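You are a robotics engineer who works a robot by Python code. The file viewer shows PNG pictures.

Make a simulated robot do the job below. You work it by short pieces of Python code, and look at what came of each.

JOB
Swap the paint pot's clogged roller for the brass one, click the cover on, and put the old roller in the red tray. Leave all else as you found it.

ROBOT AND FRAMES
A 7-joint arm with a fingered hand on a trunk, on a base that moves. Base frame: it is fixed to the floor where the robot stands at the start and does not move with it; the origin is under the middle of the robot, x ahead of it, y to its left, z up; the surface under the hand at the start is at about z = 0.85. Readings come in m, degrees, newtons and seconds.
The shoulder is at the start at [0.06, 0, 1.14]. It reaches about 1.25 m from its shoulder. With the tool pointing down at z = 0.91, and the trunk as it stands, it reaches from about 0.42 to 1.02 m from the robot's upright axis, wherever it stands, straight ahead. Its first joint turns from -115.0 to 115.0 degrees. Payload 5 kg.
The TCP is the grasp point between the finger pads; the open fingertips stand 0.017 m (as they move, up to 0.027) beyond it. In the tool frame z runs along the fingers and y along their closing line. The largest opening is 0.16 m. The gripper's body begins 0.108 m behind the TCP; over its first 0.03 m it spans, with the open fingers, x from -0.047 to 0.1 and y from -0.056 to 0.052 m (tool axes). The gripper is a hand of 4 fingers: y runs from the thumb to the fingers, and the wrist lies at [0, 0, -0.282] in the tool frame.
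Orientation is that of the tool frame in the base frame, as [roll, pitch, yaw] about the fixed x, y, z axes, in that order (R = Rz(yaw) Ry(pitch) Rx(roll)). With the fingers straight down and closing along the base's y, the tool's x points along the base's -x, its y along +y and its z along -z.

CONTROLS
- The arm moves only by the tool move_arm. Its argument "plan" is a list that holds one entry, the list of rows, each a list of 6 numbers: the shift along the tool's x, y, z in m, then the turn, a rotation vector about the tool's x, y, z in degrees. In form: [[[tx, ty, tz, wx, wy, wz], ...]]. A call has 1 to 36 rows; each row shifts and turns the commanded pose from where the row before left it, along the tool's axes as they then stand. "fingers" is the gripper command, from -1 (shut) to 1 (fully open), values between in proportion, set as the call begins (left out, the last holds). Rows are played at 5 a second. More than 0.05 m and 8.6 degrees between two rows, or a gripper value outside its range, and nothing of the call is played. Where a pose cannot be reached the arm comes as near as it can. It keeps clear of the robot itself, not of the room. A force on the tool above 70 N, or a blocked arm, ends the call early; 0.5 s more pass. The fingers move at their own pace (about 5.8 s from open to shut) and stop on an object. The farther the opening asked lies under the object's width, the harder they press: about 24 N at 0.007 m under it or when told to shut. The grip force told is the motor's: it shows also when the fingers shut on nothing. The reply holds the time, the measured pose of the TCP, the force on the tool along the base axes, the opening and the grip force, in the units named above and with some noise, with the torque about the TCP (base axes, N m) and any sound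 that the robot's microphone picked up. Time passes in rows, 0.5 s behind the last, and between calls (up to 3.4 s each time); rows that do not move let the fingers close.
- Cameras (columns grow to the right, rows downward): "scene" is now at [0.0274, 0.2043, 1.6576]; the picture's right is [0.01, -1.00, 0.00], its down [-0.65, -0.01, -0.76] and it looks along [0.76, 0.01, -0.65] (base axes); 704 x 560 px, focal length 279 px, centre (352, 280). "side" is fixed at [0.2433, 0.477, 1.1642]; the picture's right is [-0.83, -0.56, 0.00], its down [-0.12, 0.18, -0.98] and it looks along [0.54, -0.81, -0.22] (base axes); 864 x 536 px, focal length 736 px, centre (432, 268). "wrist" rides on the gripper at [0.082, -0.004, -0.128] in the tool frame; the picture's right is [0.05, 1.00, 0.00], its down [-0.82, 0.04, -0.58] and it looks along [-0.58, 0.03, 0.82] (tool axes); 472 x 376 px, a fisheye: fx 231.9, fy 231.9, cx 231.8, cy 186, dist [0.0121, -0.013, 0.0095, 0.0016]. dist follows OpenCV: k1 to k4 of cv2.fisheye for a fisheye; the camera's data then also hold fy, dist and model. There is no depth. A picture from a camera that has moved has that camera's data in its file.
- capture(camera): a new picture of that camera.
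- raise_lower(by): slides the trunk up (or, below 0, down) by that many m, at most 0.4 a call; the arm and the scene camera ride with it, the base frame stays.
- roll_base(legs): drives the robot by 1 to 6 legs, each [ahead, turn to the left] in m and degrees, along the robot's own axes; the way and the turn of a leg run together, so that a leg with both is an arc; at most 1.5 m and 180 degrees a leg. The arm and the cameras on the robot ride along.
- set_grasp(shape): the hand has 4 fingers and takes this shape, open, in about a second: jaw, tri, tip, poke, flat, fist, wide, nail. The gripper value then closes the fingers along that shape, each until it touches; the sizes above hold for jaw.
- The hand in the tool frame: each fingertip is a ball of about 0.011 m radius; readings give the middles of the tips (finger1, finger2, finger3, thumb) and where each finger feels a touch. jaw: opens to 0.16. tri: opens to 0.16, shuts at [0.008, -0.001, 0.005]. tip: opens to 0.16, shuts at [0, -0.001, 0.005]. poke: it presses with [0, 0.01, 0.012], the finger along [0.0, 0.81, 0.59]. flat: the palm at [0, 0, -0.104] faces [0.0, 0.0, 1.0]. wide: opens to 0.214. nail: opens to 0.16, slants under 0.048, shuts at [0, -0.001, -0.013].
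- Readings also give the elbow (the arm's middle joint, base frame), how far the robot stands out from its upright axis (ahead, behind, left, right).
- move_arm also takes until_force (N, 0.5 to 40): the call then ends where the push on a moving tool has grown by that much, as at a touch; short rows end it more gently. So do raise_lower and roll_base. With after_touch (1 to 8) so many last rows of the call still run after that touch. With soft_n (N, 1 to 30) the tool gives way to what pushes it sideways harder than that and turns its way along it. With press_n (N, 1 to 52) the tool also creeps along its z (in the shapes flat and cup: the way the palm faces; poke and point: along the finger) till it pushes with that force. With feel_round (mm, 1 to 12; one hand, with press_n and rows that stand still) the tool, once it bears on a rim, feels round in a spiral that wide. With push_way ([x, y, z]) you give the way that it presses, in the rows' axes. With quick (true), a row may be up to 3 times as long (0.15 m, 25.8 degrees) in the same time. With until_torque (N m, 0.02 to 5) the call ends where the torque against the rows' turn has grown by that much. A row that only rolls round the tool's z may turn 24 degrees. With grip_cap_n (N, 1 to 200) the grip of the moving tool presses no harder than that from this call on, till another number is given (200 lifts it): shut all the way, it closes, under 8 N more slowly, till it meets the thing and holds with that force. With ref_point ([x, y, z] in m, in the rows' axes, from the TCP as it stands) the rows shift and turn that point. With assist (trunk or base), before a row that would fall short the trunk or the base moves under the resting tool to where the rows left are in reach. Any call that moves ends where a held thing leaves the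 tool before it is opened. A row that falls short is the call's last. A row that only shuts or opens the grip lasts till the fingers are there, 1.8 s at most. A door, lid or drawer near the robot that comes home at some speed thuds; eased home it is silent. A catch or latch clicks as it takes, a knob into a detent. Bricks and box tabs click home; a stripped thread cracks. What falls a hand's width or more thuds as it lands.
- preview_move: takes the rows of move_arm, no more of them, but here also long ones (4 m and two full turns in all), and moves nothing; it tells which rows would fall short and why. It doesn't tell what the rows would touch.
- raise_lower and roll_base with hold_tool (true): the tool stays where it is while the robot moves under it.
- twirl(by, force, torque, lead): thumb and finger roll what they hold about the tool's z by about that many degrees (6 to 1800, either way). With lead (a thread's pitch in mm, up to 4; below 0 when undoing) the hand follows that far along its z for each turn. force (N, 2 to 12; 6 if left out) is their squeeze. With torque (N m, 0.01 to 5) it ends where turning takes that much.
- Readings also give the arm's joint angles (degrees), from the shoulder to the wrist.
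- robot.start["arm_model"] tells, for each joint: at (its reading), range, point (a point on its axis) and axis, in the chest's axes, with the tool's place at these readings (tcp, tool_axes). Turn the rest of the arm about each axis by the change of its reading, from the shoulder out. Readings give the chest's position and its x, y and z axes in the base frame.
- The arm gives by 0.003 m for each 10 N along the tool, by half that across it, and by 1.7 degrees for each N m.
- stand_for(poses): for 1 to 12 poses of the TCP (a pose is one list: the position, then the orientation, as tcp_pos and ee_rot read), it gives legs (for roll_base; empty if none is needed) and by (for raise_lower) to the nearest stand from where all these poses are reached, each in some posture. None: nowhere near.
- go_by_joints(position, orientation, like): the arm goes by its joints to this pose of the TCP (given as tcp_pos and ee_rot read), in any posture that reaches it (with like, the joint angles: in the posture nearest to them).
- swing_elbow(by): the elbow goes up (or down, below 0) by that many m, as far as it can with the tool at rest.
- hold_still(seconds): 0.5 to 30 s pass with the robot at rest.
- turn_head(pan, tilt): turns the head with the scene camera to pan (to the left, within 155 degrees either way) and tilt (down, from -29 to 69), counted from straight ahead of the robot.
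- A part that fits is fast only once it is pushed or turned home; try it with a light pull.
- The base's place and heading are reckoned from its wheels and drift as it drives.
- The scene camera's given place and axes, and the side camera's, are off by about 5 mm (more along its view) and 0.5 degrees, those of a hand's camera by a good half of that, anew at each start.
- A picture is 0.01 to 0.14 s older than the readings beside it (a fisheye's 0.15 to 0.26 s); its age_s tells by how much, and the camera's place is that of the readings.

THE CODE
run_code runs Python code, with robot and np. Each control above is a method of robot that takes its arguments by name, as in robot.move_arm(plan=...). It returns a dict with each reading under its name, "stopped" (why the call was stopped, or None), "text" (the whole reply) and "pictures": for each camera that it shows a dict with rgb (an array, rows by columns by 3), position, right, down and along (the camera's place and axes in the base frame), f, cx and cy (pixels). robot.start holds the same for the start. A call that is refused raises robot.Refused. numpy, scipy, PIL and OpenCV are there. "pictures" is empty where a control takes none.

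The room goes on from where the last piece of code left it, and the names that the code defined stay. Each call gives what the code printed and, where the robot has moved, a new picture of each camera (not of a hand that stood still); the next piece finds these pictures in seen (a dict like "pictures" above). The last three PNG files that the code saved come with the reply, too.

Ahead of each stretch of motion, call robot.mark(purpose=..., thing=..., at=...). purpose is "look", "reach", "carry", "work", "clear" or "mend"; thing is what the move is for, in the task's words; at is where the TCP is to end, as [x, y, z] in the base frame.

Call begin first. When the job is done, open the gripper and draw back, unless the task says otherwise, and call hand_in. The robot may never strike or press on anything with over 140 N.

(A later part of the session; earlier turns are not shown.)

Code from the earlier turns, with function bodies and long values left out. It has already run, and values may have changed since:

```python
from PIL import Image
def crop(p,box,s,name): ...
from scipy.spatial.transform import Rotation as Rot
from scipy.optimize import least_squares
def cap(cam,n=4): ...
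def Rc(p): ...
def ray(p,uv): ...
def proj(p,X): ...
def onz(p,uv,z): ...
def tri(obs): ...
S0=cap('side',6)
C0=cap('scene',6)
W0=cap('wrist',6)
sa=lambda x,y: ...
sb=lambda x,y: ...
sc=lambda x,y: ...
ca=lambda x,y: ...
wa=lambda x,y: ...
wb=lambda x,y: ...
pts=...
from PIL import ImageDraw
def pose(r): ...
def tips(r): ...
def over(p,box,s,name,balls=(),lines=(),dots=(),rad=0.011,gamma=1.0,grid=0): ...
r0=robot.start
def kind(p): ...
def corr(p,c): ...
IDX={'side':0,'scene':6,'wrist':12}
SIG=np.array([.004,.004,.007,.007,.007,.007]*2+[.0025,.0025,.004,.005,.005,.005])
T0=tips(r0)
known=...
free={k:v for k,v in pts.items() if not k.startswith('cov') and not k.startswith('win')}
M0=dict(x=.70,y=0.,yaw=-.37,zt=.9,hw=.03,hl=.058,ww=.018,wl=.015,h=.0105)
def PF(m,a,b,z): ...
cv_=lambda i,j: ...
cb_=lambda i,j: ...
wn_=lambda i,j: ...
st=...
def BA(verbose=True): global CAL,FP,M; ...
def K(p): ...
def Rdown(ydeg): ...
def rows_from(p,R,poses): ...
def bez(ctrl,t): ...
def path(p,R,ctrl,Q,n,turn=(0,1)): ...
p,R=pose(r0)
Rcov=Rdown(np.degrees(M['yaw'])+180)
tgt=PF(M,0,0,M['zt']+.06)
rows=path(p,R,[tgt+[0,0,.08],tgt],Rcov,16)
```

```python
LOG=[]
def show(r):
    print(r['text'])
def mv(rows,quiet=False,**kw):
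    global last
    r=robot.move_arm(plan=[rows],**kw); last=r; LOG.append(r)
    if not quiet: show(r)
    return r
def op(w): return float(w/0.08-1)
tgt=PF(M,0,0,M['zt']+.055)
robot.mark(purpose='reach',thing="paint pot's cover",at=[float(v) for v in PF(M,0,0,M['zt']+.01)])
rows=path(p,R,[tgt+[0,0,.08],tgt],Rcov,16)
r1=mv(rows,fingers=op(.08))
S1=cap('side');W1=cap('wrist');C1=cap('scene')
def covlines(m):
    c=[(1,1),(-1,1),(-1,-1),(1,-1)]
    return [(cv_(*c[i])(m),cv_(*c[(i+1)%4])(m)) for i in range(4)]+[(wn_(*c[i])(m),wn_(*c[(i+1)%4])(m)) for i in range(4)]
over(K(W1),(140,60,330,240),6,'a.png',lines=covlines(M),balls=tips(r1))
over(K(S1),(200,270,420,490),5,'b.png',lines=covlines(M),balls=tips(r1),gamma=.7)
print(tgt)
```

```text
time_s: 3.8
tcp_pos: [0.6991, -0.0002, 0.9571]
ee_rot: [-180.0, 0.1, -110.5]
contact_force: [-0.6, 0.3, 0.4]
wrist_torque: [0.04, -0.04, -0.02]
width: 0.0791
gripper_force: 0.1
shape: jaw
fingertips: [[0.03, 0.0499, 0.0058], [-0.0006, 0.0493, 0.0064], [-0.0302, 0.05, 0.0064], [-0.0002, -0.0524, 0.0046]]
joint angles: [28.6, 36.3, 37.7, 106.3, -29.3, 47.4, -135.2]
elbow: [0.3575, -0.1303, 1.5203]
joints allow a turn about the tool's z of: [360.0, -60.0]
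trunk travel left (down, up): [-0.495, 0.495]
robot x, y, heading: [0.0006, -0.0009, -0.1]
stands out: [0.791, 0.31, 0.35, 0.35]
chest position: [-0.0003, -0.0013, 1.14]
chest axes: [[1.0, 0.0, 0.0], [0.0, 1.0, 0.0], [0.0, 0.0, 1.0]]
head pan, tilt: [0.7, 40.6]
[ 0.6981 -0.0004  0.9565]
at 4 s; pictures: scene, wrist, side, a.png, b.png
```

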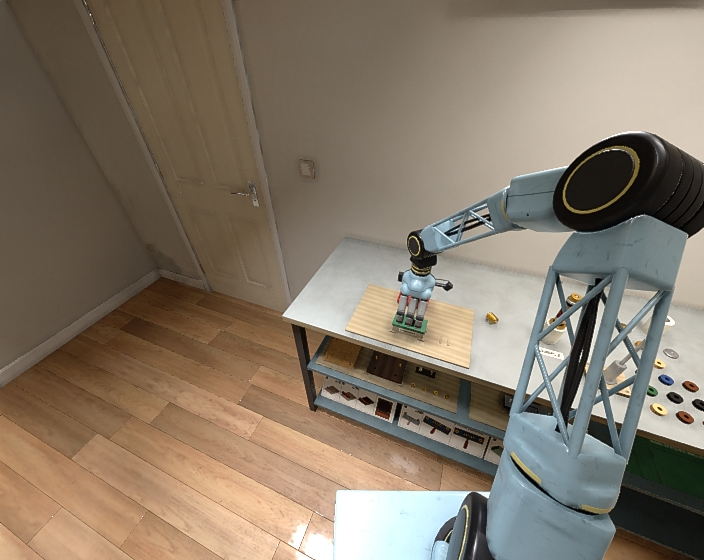

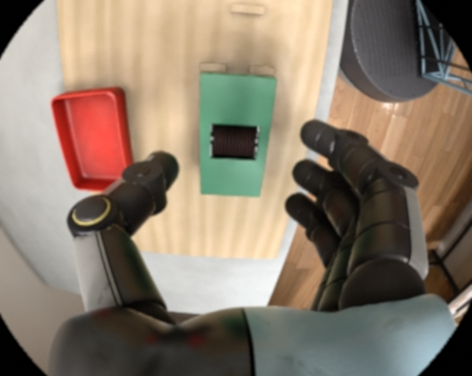

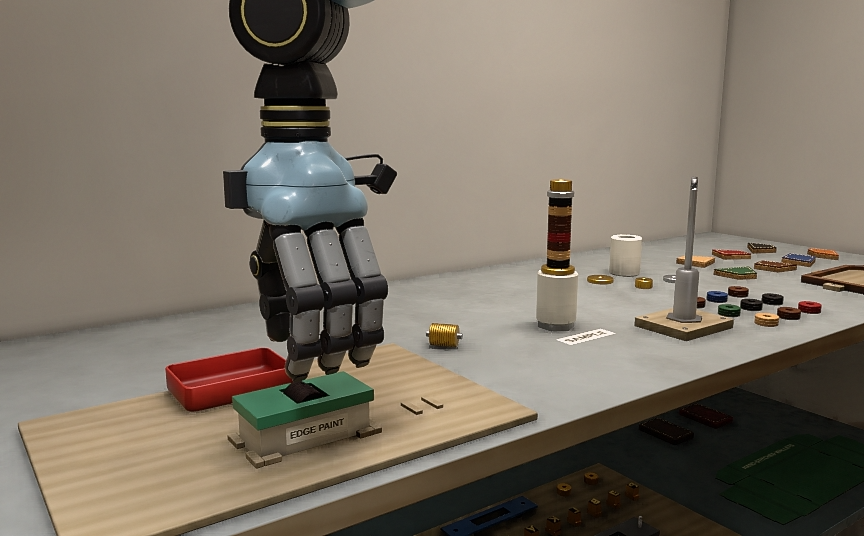

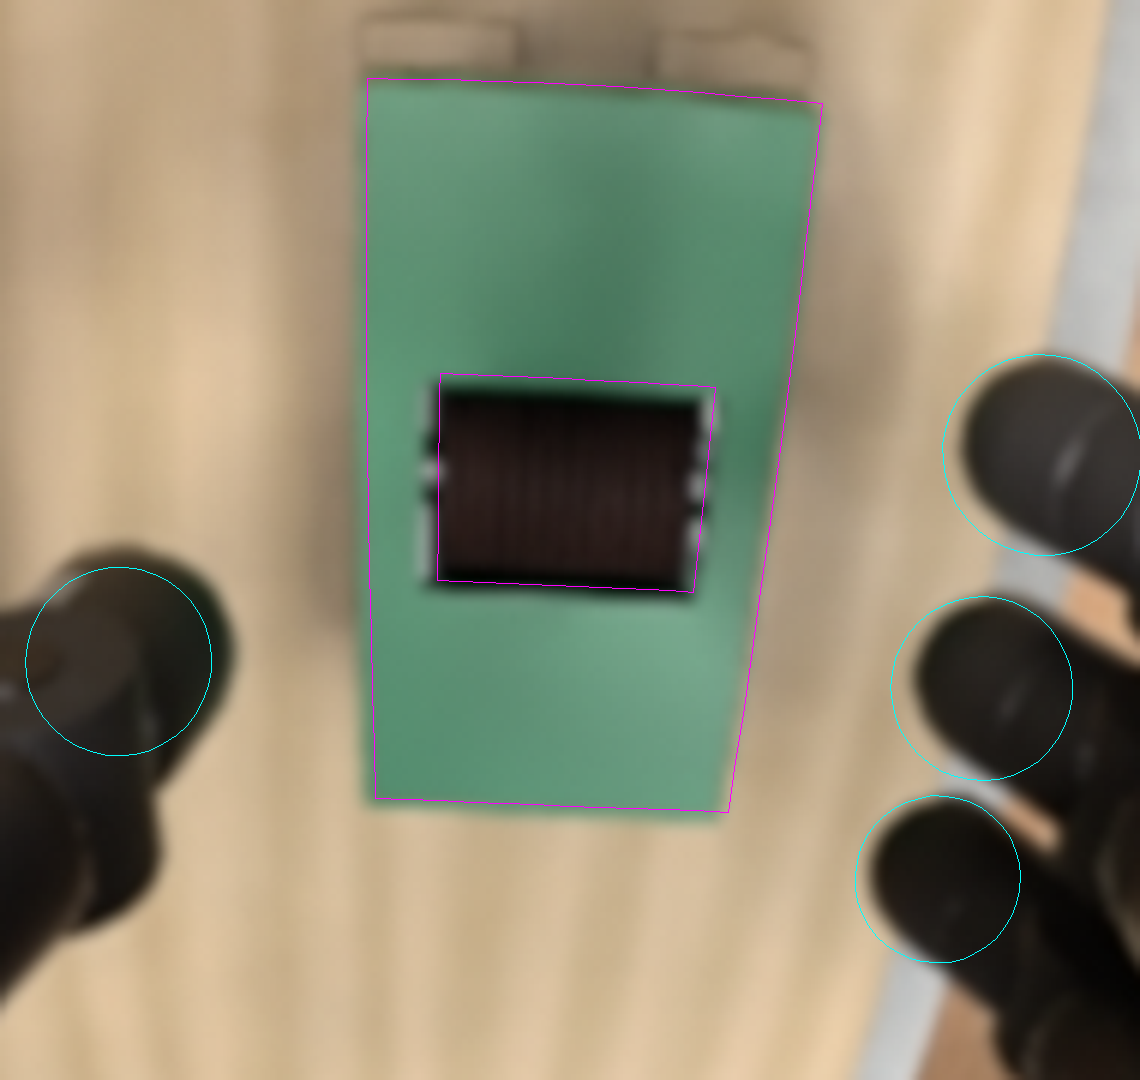

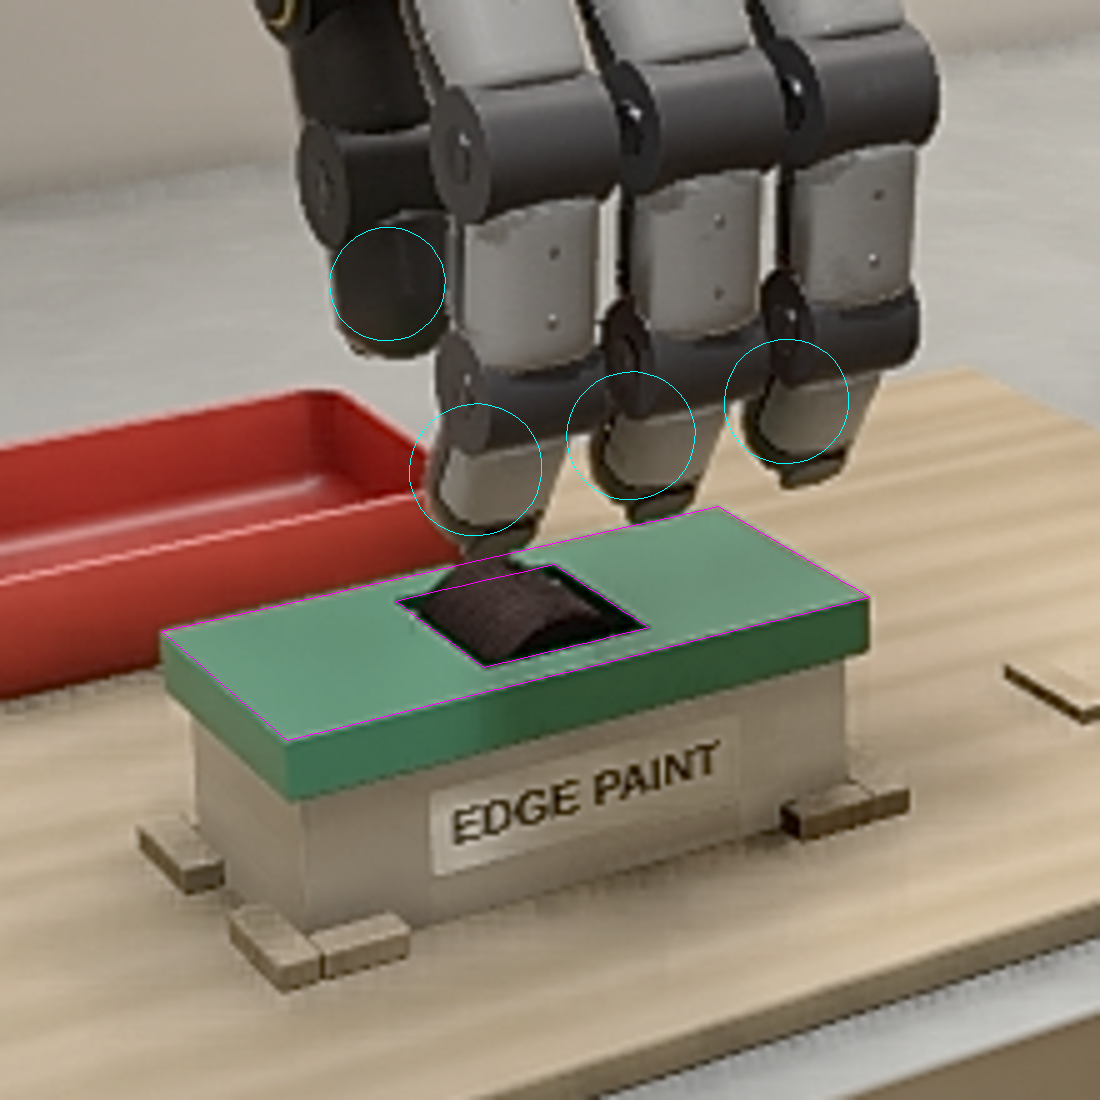

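```python
from scipy.ndimage import map_coordinates,gaussian_filter1d
def green(p):
    a=np.asarray(p['rgb']).astype(float); return a[...,1]-a[...,0]
def edgepts(p,A,B,img,sign=0,t=(.1,.9),n=15,w=5):
    out=[]
    for u in np.linspace(*t,n):
        X=A+(B-A)*u; q=proj(p,X); d=proj(p,X+(B-A)*.01)-q; d/=np.linalg.norm(d); nn=np.array([-d[1],d[0]])
        s=np.arange(-w,w+.01,.1); Z=q+s[:,None]*nn
        v=map_coordinates(img,[Z[:,1]-.5,Z[:,0]-.5],order=1); g=gaussian_filter1d(v,8,order=1,mode='nearest')
        g=np.abs(g) if sign==0 else g*sign
        i=np.argmax(g); m=(g>g[i]*.6)&(np.abs(s-s[i])<2.5); out.append(q+nn*np.sum(s[m]*g[m])/np.sum(g[m]))
    return np.array(out)
def quad(p,C,img,w=5,ts=None):
    N=[]
    for i in range(4):
        E=edgepts(p,C[i],C[(i+1)%4],img,w=w,t=ts[i] if ts else (.12,.88)); D=np.array([ray(p,e)[1] for e in E])
        for it in range(2):
            n=np.linalg.svd(D)[2][-1]; e=np.abs(D@n); D=D[e<=max(np.percentile(e,85),1e-4)]
        N.append(np.linalg.svd(D)[2][-1])
    out=[]
    for i in range(4):
        d=np.cross(N[i-1],N[i]); d*=np.sign(d@p['along']); out.append(proj(p,p['position']+d))
    return np.array(out)
cs=[(1,1),(-1,1),(-1,-1),(1,-1)]
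q=quad(K(W1),[cv_(*c)(M) for c in cs],green(W1)); print((q-[140,60])*6)
for c,uv in zip(cs,q): st.append((W1,uv,cv_(*c),.35))
T1=tips(r1)
w1=lambda x,y:(140+x/6,60+y/6); s1=lambda x,y:(200+x/5,270+y/5)
known+=[(W1,w1(1052,448),T1[0],1.5),(W1,w1(996,681),T1[1],1.5),(W1,w1(946,875),T1[2],1.5),(W1,w1(128,652),T1[3],1.5),
(S1,s1(801,405),T1[0],1.5),(S1,s1(646,436),T1[1],1.5),(S1,s1(484,476),T1[2],1.5),(S1,s1(395,293),T1[3],1.5)]
sol=BA()
over(K(W1),(140,60,330,240),6,'a.png',lines=covlines(M),balls=tips(r1))
```

```text
[[363.2138 803.7441]
 [718.1592 822.6416]
 [823.0314 106.5413]
 [361.7361  77.7502]]
[[ 0.0033  0.0013  0.0008  0.0039  0.0019 -0.0011]
 [ 0.002  -0.002  -0.0015  0.011   0.0026  0.006 ]
 [-0.0042  0.     -0.002   0.0009  0.0017  0.0067]]
{'x': (0.6996, 0.0004), 'y': (0.0003, 0.0004), 'yaw': (-0.3726, 0.0034), 'zt': (0.902, 0.0007), 'hw': (0.0299, 0.0002), 'hl': (0.0583, 0.0003), 'ww': (0.0198, 0.0005), 'wl': (0.0165, 0.0003), 'h': (0.0112, 0.0004)} -21.350300512494055
{'board far right': array([ 0.7998, -0.2734,  0.8583]), 'board near right': array([ 0.542 , -0.1732,  0.8582]), 'board far left': array([0.951 , 0.139 , 0.8596]), 'brass': array([ 0.7508, -0.3212,  0.8658]), 'brass pin near': array([ 0.73  , -0.3325,  0.8653]), 'strip1 near': array([ 0.6406, -0.0992,  0.8601]), 'block': array([ 0.6449, -0.0467,  0.8627])}
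rms 0.6748425769032005 2.0639189441364465
at 4 s; pictures: a.png
```

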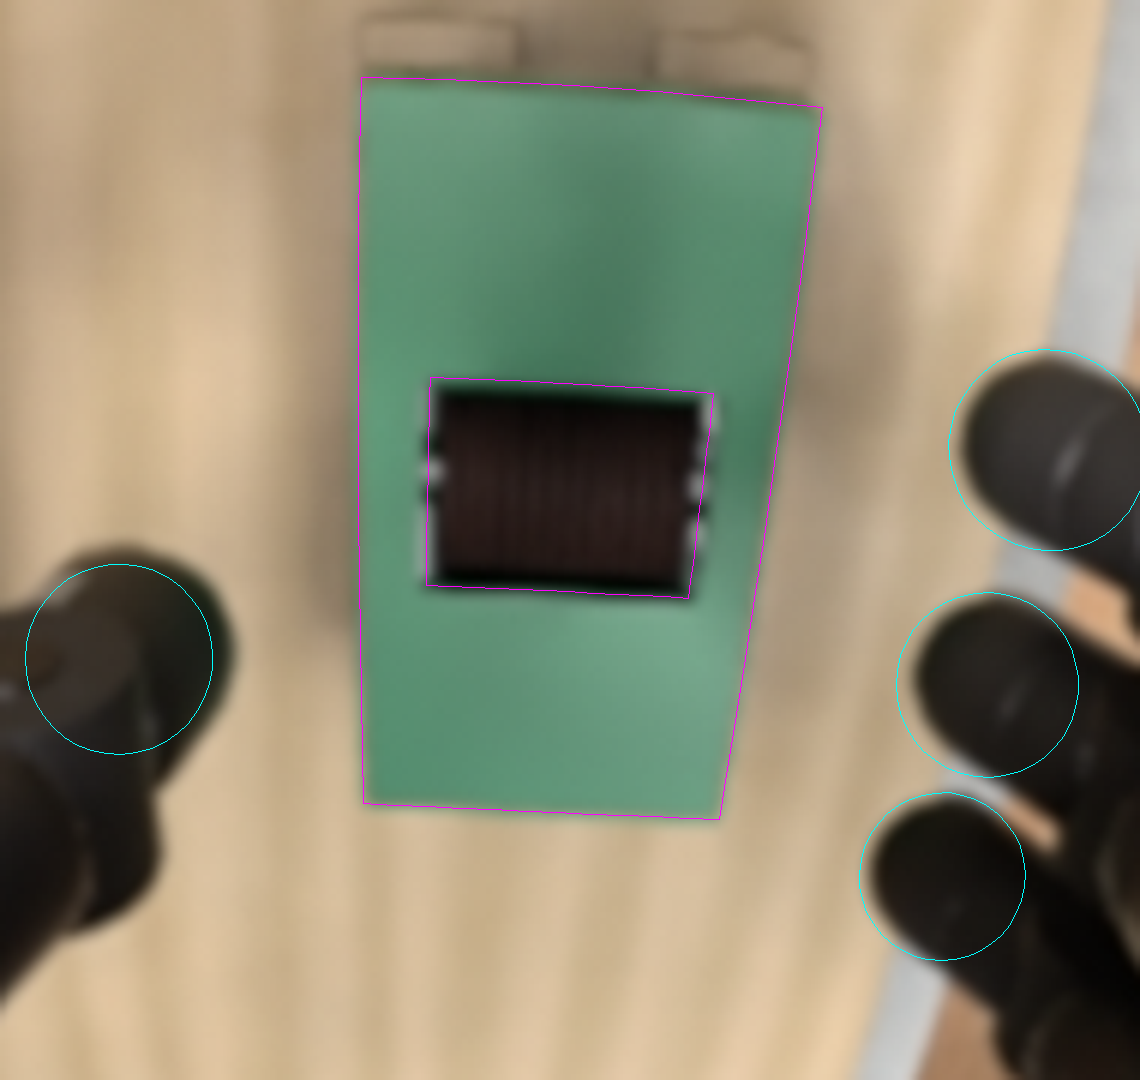

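```python
YAW=np.degrees(M['yaw']); Rcov=Rdown(YAW+180)
G=PF(M,0,0,0.9033)
robot.mark(purpose='reach',thing="paint pot's cover",at=G.tolist())
p,R=pose(last)
r2=mv(path(p,R,[G+[0,0,.02],G],Rcov,8))
print(G)
W2=cap('wrist',3)
Z6=[0.]*6
if r2['stopped'] is None and np.linalg.norm(r2['contact_force'])<4 and np.linalg.norm(pose(r2)[0]-G)<.002:
    r3=mv([Z6]*6,fingers=op(.05))
    W3=cap('wrist');S3=cap('side')
    over(K(W3),(110,50,360,290),5,'a.png',lines=covlines(M),balls=tips(r3))
    over(K(S3),(200,300,420,490),5,'b.png',lines=covlines(M),balls=tips(r3),gamma=.7)
```

```text
time_s: 5.7
tcp_pos: [0.7003, -0.0003, 0.9023]
ee_rot: [179.8, -0.1, -111.6]
contact_force: [-0.2, -1.0, 0.2]
wrist_torque: [-0.04, 0.07, 0.01]
width: 0.0791
gripper_force: 0.2
shape: jaw
fingertips: [[0.03, 0.0499, 0.0058], [-0.0006, 0.0493, 0.0064], [-0.0302, 0.05, 0.0064], [-0.0002, -0.0524, 0.0046]]
joint angles: [26.2, 40.3, 34.5, 107.1, -32.4, 42.9, -131.9]
elbow: [0.3865, -0.132, 1.4992]
joints allow a turn about the tool's z of: [360.0, -60.0]
trunk travel left (down, up): [-0.495, 0.495]
robot x, y, heading: [0.0006, -0.0009, -0.1]
stands out: [0.791, 0.31, 0.35, 0.35]
chest position: [-0.0001, -0.0013, 1.14]
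chest axes: [[1.0, 0.0, -0.0002], [0.0, 1.0, 0.0], [0.0002, 0.0, 1.0]]
head pan, tilt: [0.7, 40.6]
[0.6996 0.0003 0.9033]
time_s: 7.7
tcp_pos: [0.7006, -0.0005, 0.902]
ee_rot: [179.8, -0.1, -111.6]
contact_force: [1.9, -1.8, 0.0]
mean force: [1.43, -0.61, -0.1]
wrist_torque: [-0.01, 0.01, 0.0]
width: 0.0558
gripper_force: 20.7
shape: jaw
fingertips: [[0.0309, 0.0372, 0.0067], [-0.0001, 0.0384, 0.0064], [-0.0296, 0.0375, 0.0053], [0.001, -0.0395, 0.0035]]
touch: [[0.0299, 0.0282, 0.0059], [0.0002, 0.0293, 0.0062], [-0.0295, 0.0301, 0.0066], [0.0004, -0.0313, 0.0042]]
joint angles: [26.2, 40.3, 34.5, 107.0, -32.4, 42.9, -131.9]
elbow: [0.3848, -0.131, 1.4952]
joints allow a turn about the tool's z of: [360.0, -60.0]
trunk travel left (down, up): [-0.495, 0.495]
robot x, y, heading: [0.0006, -0.0009, -0.1]
stands out: [0.787, 0.31, 0.35, 0.35]
chest position: [-0.0, -0.0013, 1.14]
chest axes: [[1.0, 0.0, -0.0003], [0.0, 1.0, 0.0], [0.0003, 0.0, 1.0]]
head pan, tilt: [0.7, 40.6]
at 8 s; pictures: scene, wrist, side, a.png, b.png
```

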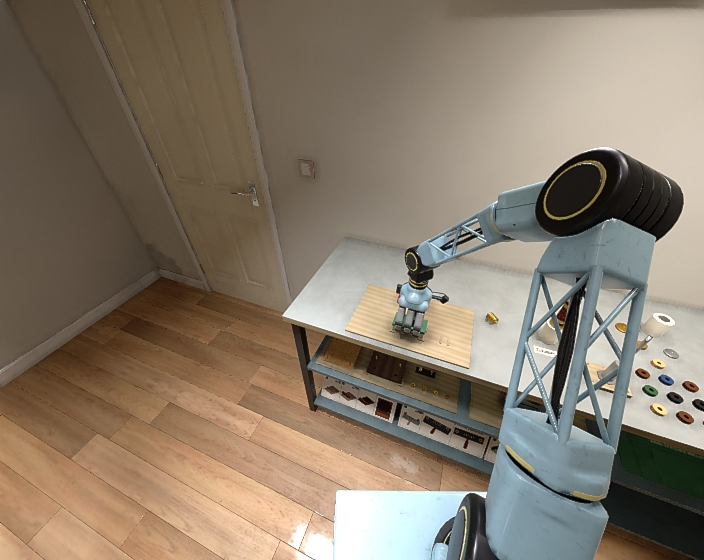

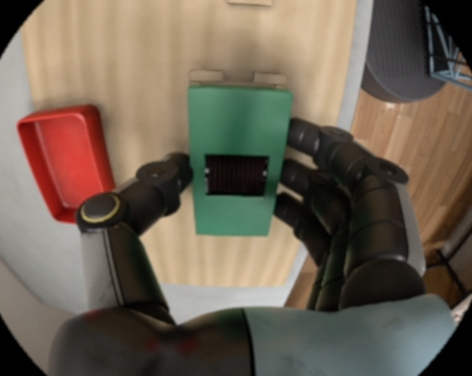

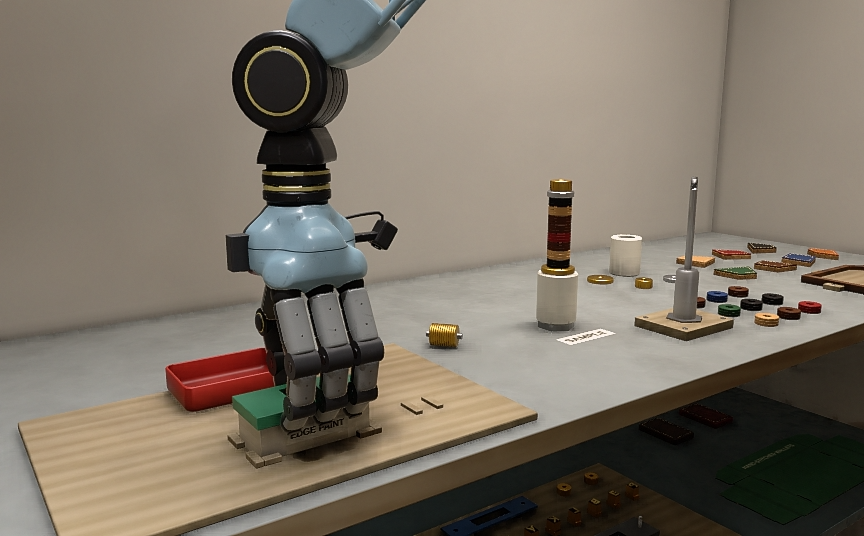

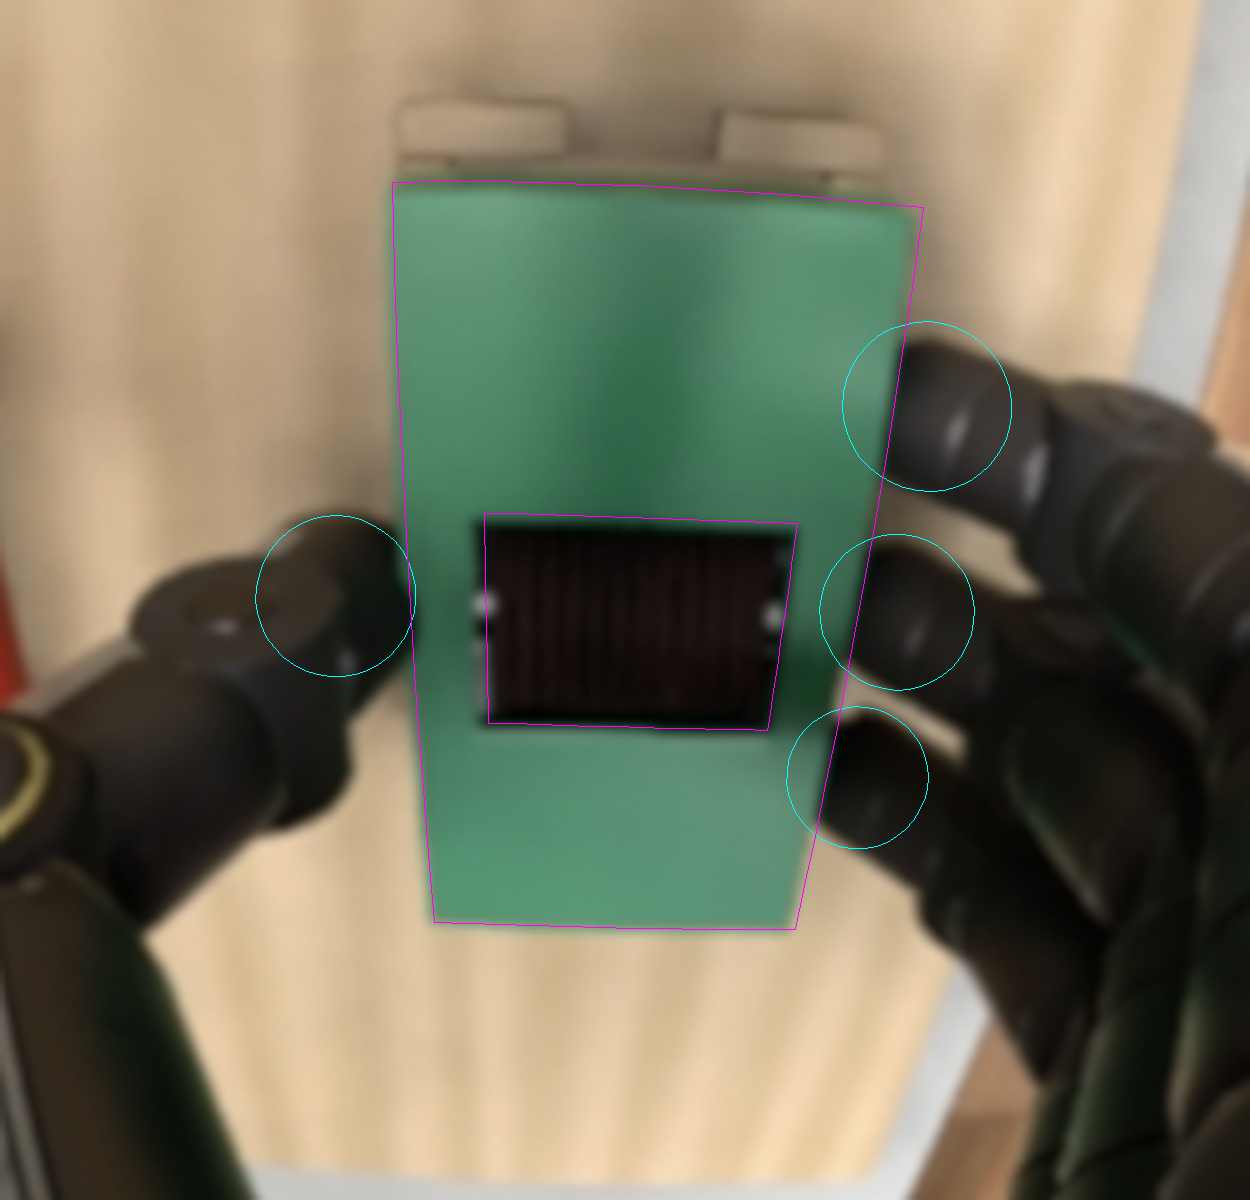

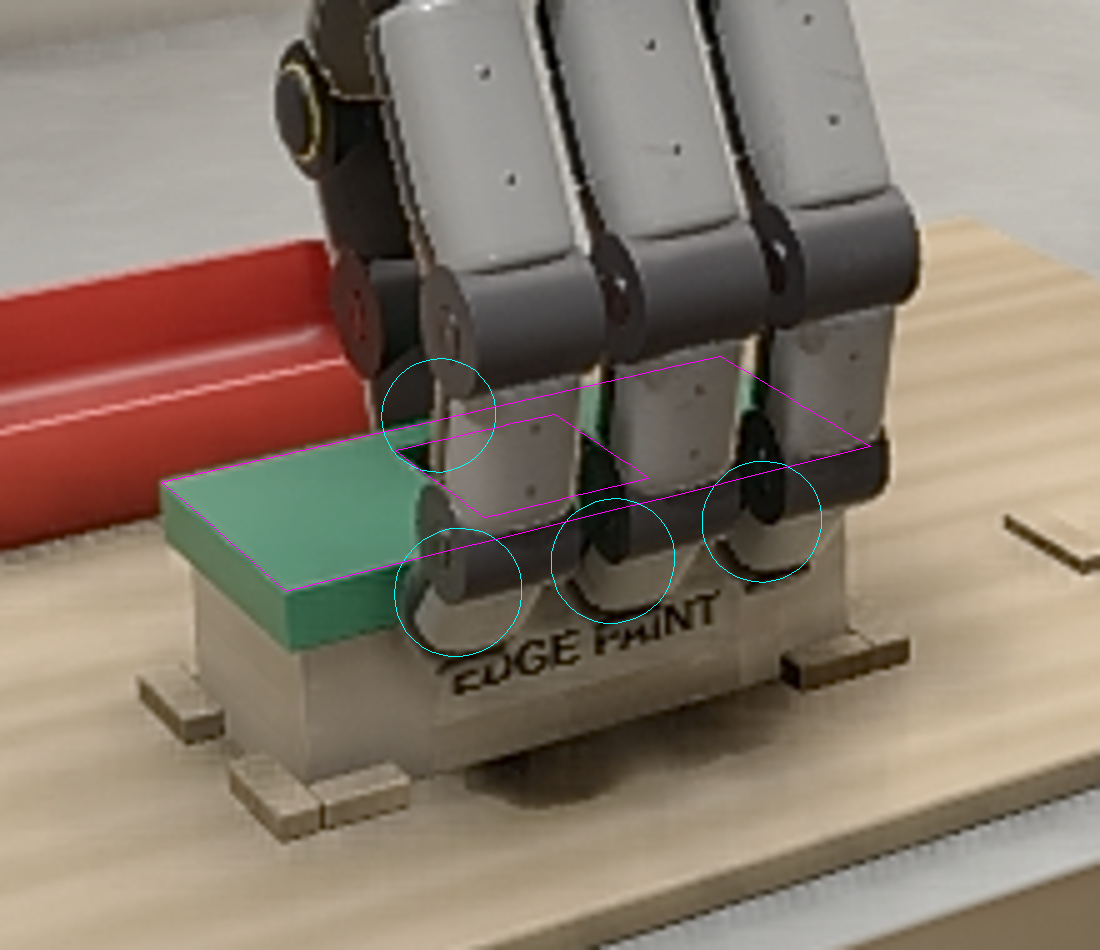

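```python
robot.mark(purpose='work',thing="paint pot's cover",at=(G+[0,0,.008]).tolist())
r4=mv([[0,0,-.001,0,0,0]]*8,until_force=30)
W4=cap('wrist',3);S4=cap('side',3)
over(K(S4),(200,300,420,490),5,'b.png',lines=covlines(M),gamma=.7)
```

```text
time_s: 9.6
tcp_pos: [0.6996, -0.0002, 0.9103]
ee_rot: [179.8, -0.1, -111.6]
contact_force: [0.1, -0.3, -0.5]
wrist_torque: [-0.02, -0.06, -0.08]
width: 0.0558
gripper_force: 21.0
shape: jaw
fingertips: [[0.0309, 0.0372, 0.0067], [-0.0001, 0.0384, 0.0064], [-0.0296, 0.0375, 0.0053], [0.001, -0.0395, 0.0035]]
touch: [[0.0296, 0.0292, 0.0062], [-0.0002, 0.0293, 0.0059], [-0.0297, 0.0305, 0.0066], [0.0005, -0.0309, 0.0044]]
joint angles: [26.5, 39.7, 34.9, 107.0, -31.9, 43.6, -132.2]
elbow: [0.3828, -0.1327, 1.4993]
joints allow a turn about the tool's z of: [360.0, -60.0]
trunk travel left (down, up): [-0.495, 0.495]
robot x, y, heading: [0.0006, -0.0009, -0.1]
stands out: [0.787, 0.31, 0.35, 0.35]
chest position: [-0.0002, -0.0013, 1.14]
chest axes: [[1.0, 0.0, -0.0001], [0.0, 1.0, 0.0], [0.0001, 0.0, 1.0]]
head pan, tilt: [0.7, 40.6]
heard: pop
at 10 s; pictures: scene, wrist, side, b.png
```

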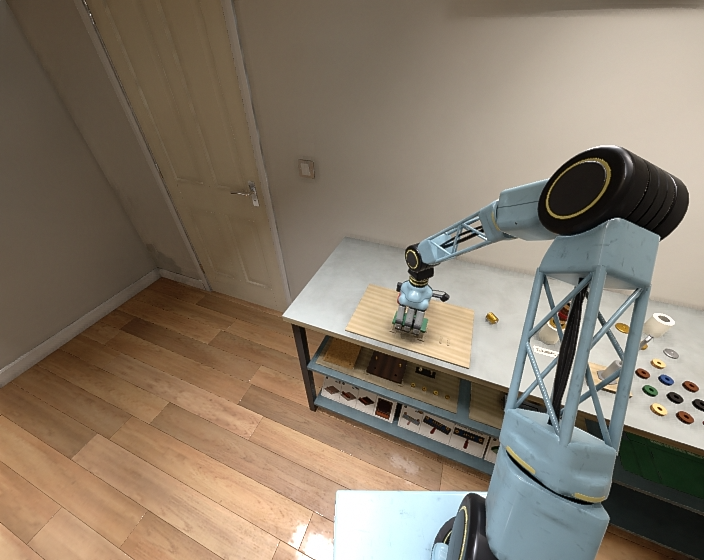

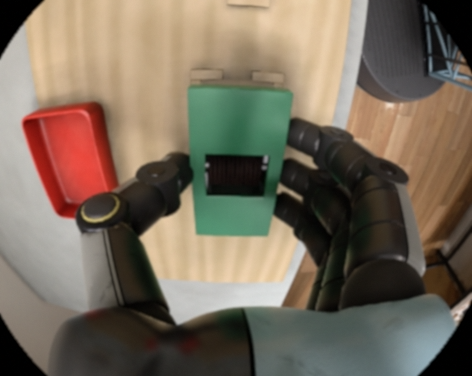

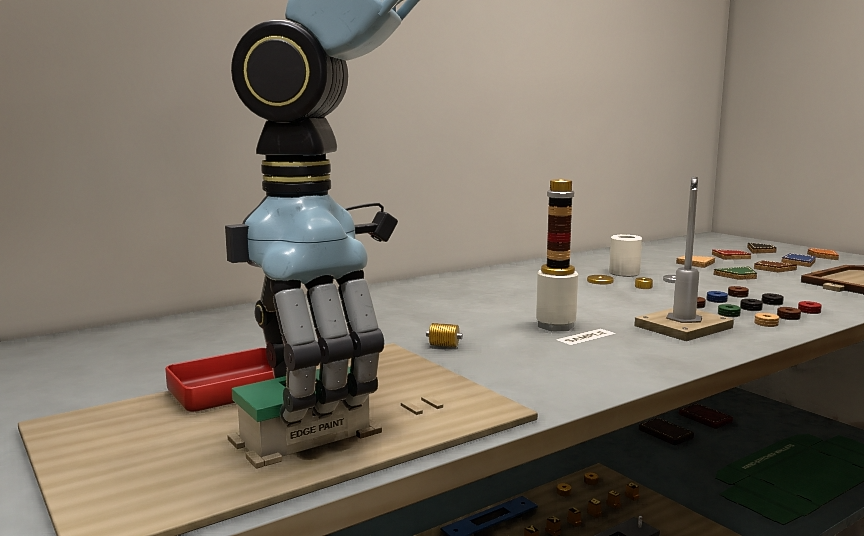

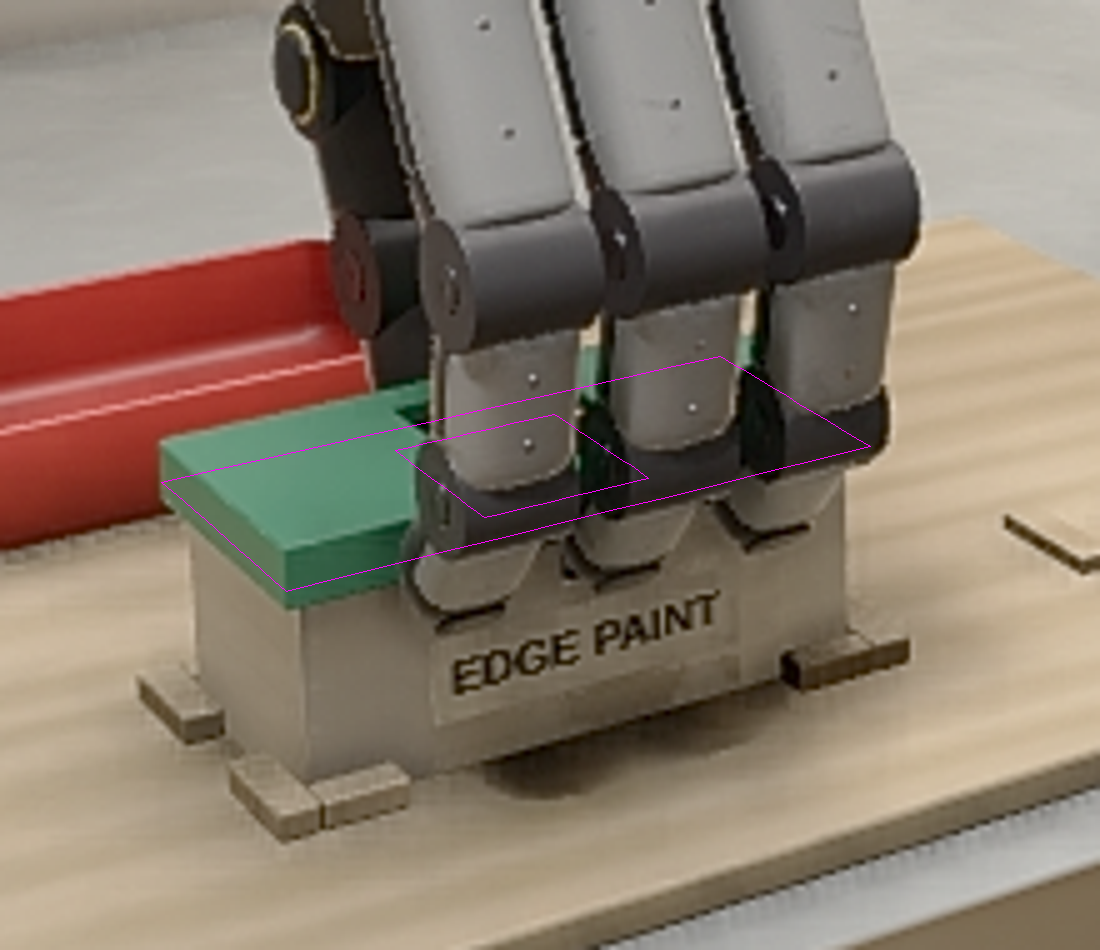

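```python
q2=quad(K(W2),[cv_(*c)(M) for c in cs],green(W2)); print(q2)
q3=quad(K(W3),[cv_(*c)(M) for c in cs],green(W3)); print(q3)
W4b=dict(W3);W4b['rgb']=W4['rgb']
q4=quad(K(W4b),[cv_(*c)(M) for c in cs],green(W4b)); print(q4)
for W,r in ((W0,r0),(W1,r1),(W2,r2),(W3,r3),(W4,r4)):
    p,R=pose(r); print(R.T@(W['position']-p),R.T@W['along'],R.T@W['right'])
for c,uv in zip(cs,q2): st.append((W2,uv,cv_(*c),.5))
sol=BA()
def loc(X):
    c,s=np.cos(M['yaw']),np.sin(M['yaw']); d=np.asarray(X)-[M['x'],M['y'],0]; return np.stack([c*d[...,0]+s*d[...,1],-s*d[...,0]+c*d[...,1],d[...,2]],-1)
for k in FP: print(k,loc(FP[k]))
def wood(p):
    a=np.asarray(p['rgb']).astype(float); return a[...,0]-a[...,2]
for W in (W1,W2,S0):
    E=edgepts(K(W),PF(M,-.04,.22,.858),PF(M,.08,.22,.858),wood(W),n=5)
    print(np.array([loc(onz(K(W),e,.858)) for e in E])[:,:2].T)
for uv in [(52,95),(124,86),(75,190)]: print(loc(onz(K(W1),uv,.884)))
for uv in [sc(75,182),sc(190,292),sc(725,178),sc(585,85)]: print(loc(onz(K(S0),uv,.884)))
```

```text
[[195.9924 232.7777]
 [266.5678 234.5952]
 [292.4845  90.8029]
 [186.8187  85.0891]]
[[196.4356 234.9218]
 [268.2    236.1965]
 [294.1022  91.4787]
 [187.0537  86.227 ]]
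[[196.6234 235.0252]
 [267.9179 236.1519]
 [294.6865  91.2245]
 [187.219   85.6192]]
[ 0.0809 -0.0044 -0.1268] [-0.5767  0.0304  0.8164] [ 0.0511  0.9987 -0.001 ]
[ 0.0812 -0.0027 -0.1271] [-0.5761  0.0278  0.817 ] [0.0491 0.9989 0.0006]
[ 0.0817 -0.0024 -0.1278] [-0.5782  0.028   0.8154] [0.0491 0.9988 0.0006]
[ 0.0818 -0.0025 -0.1278] [-0.5783  0.0286  0.8153] [ 0.0493  0.9988 -0.0001]
[ 0.0816 -0.0035 -0.1281] [-0.5777  0.028   0.8157] [0.0493 0.9988 0.0007]
[[ 0.0035  0.0008 -0.0016  0.003   0.0019 -0.0019]
 [ 0.0014 -0.0021 -0.003   0.0108  0.0029  0.0056]
 [-0.0032  0.0004 -0.0028  0.0023 -0.003   0.0042]]
{'x': (0.6999, 0.0004), 'y': (0.0002, 0.0004), 'yaw': (-0.3734, 0.0031), 'zt': (0.9011, 0.0006), 'hw': (0.03, 0.0002), 'hl': (0.0585, 0.0003), 'ww': (0.0199, 0.0005), 'wl': (0.0166, 0.0003), 'h': (0.0113, 0.0004)} -21.395328654227292
{'board far right': array([ 0.801 , -0.2752,  0.8569]), 'board near right': array([ 0.5416, -0.174 ,  0.8574]), 'board far left': array([0.9528, 0.1393, 0.8582]), 'brass': array([ 0.7519, -0.3234,  0.8644]), 'brass pin near': array([ 0.7311, -0.335 ,  0.8638]), 'strip1 near': array([ 0.6406, -0.0998,  0.8591]), 'block': array([ 0.645 , -0.0471,  0.8617])}
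rms 0.7563082053044791 2.59267055637838
board far right [ 0.1946 -0.2196  0.8569]
board near right [-0.0838 -0.22    0.8574]
board far left [0.1847 0.2218 0.8582]
brass [ 0.1665 -0.2824  0.8644]
brass pin near [ 0.1513 -0.3008  0.8638]
strip1 near [-0.0187 -0.1148  0.8591]
block [-0.0339 -0.0641  0.8617]
[[-0.0279 -0.004   0.0199  0.044   0.0678]
 [ 0.2186  0.219   0.218   0.2195  0.2189]]
[[-0.0277 -0.0039  0.0199  0.0435  0.0674]
 [ 0.2163  0.2165  0.2169  0.2156  0.2167]]
[[-0.0284 -0.0045  0.0194  0.0434  0.0673]
 [ 0.2219  0.2219  0.222   0.222   0.222 ]]
[ 0.1936 -0.0458  0.884 ]
[ 0.1033 -0.0462  0.884 ]
[0.1985 0.0778 0.884 ]
[0.1969 0.0749 0.884 ]
[0.1172 0.074  0.884 ]
[ 0.1179 -0.0441  0.884 ]
[ 0.1966 -0.044   0.884 ]
at 10 s; pictures: none, as the robot has not moved
```

```python
YAW=np.degrees(M['yaw']); Rrol=Rdown(YAW+90)
Rset=Rrol@Rot.from_rotvec([np.radians(3),0,0]).as_matrix()
print(Rset[:,1])
CP=PF(M,.03,.194,.886)
p,R=pose(last)
rows=path(p,R,[p+[0,0,.05],p+[0,0,.08],CP+[0,0,.11],CP],Rset,24,turn=(.17,.92))
print(np.abs(rows).max(0),robot.preview_move(plan=[rows])['text'])
robot.mark(purpose='carry',thing="paint pot's cover",at=PF(M,.03,.194,.872).tolist())
r5=mv(rows)
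if r5['stopped'] is None:
    p,R=pose(last)
    r6=mv([list(R.T@[0,0,-.002])+[0,0,0]]*9,until_force=2.5)
S6=cap('side');W6=cap('wrist')
over(K(S6),(0,380,220,536),6,'a.png',gamma=.7)
over(K(S6),(210,350,400,480),7,'b.png',gamma=.7)
```

```text
[ 0.3643  0.9298 -0.0523]
[0.0167 0.0108 0.0107 0.2025 0.1757 7.4576] every row is in reach
fingertips at the last pose, as now bent (base frame): [[0.783, 0.215, 0.878], [0.811, 0.205, 0.878], [0.839, 0.194, 0.879], [0.783, 0.132, 0.884]]
time_s: 15.0
tcp_pos: [0.7971, 0.1703, 0.8872]
ee_rot: [-177.2, 0.1, 158.4]
contact_force: [0.7, 0.3, -0.2]
wrist_torque: [-0.01, 0.04, 0.0]
width: 0.0558
gripper_force: 20.4
shape: jaw
fingertips: [[0.0309, 0.0372, 0.0067], [-0.0001, 0.0384, 0.0064], [-0.0296, 0.0375, 0.0053], [0.001, -0.0395, 0.0035]]
touch: [[0.0303, 0.0288, 0.0056], [0.0004, 0.0288, 0.0062], [-0.0286, 0.0298, 0.006], [0.0003, -0.0307, 0.0042]]
joint angles: [-5.5, 47.9, 12.9, 85.3, -15.6, 50.2, -43.7]
elbow: [0.454, 0.0471, 1.4423]
joints allow a turn about the tool's z of: [260.0, -150.0]
trunk travel left (down, up): [-0.495, 0.495]
robot x, y, heading: [0.0006, -0.0009, -0.1]
stands out: [0.869, 0.31, 0.35, 0.35]
chest position: [-0.0002, -0.0011, 1.14]
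chest axes: [[1.0, 0.0, -0.0001], [0.0, 1.0, -0.0001], [0.0001, 0.0001, 1.0]]
head pan, tilt: [0.7, 40.6]
time_s: 17.0
tcp_pos: [0.7978, 0.1698, 0.8759]
ee_rot: [-176.9, 0.1, 158.4]
contact_force: [1.3, -0.5, -0.2]
wrist_torque: [-0.03, 0.03, -0.02]
width: 0.0558
gripper_force: 20.6
shape: jaw
fingertips: [[0.0309, 0.0372, 0.0067], [-0.0001, 0.0384, 0.0064], [-0.0296, 0.0375, 0.0053], [0.001, -0.0395, 0.0035]]
touch: [[0.0297, 0.0287, 0.0055], [0.0008, 0.0284, 0.0063], [-0.0304, 0.0297, 0.0056], [-0.0005, -0.0309, 0.0041]]
joint angles: [-5.6, 48.7, 12.7, 85.3, -15.9, 49.4, -43.5]
elbow: [0.458, 0.0491, 1.4348]
joints allow a turn about the tool's z of: [260.0, -150.0]
trunk travel left (down, up): [-0.495, 0.495]
robot x, y, heading: [0.0006, -0.0009, -0.1]
stands out: [0.869, 0.31, 0.35, 0.35]
chest position: [-0.0002, -0.0012, 1.14]
chest axes: [[1.0, 0.0, -0.0001], [0.0, 1.0, -0.0001], [0.0001, 0.0001, 1.0]]
head pan, tilt: [0.7, 40.6]
stopped in row 8: the force on the tool changed by as much as was asked; the commanded pose now lies on the row's line, as far along as the tool got
at 17 s; pictures: scene, wrist, side, a.png, b.png
```

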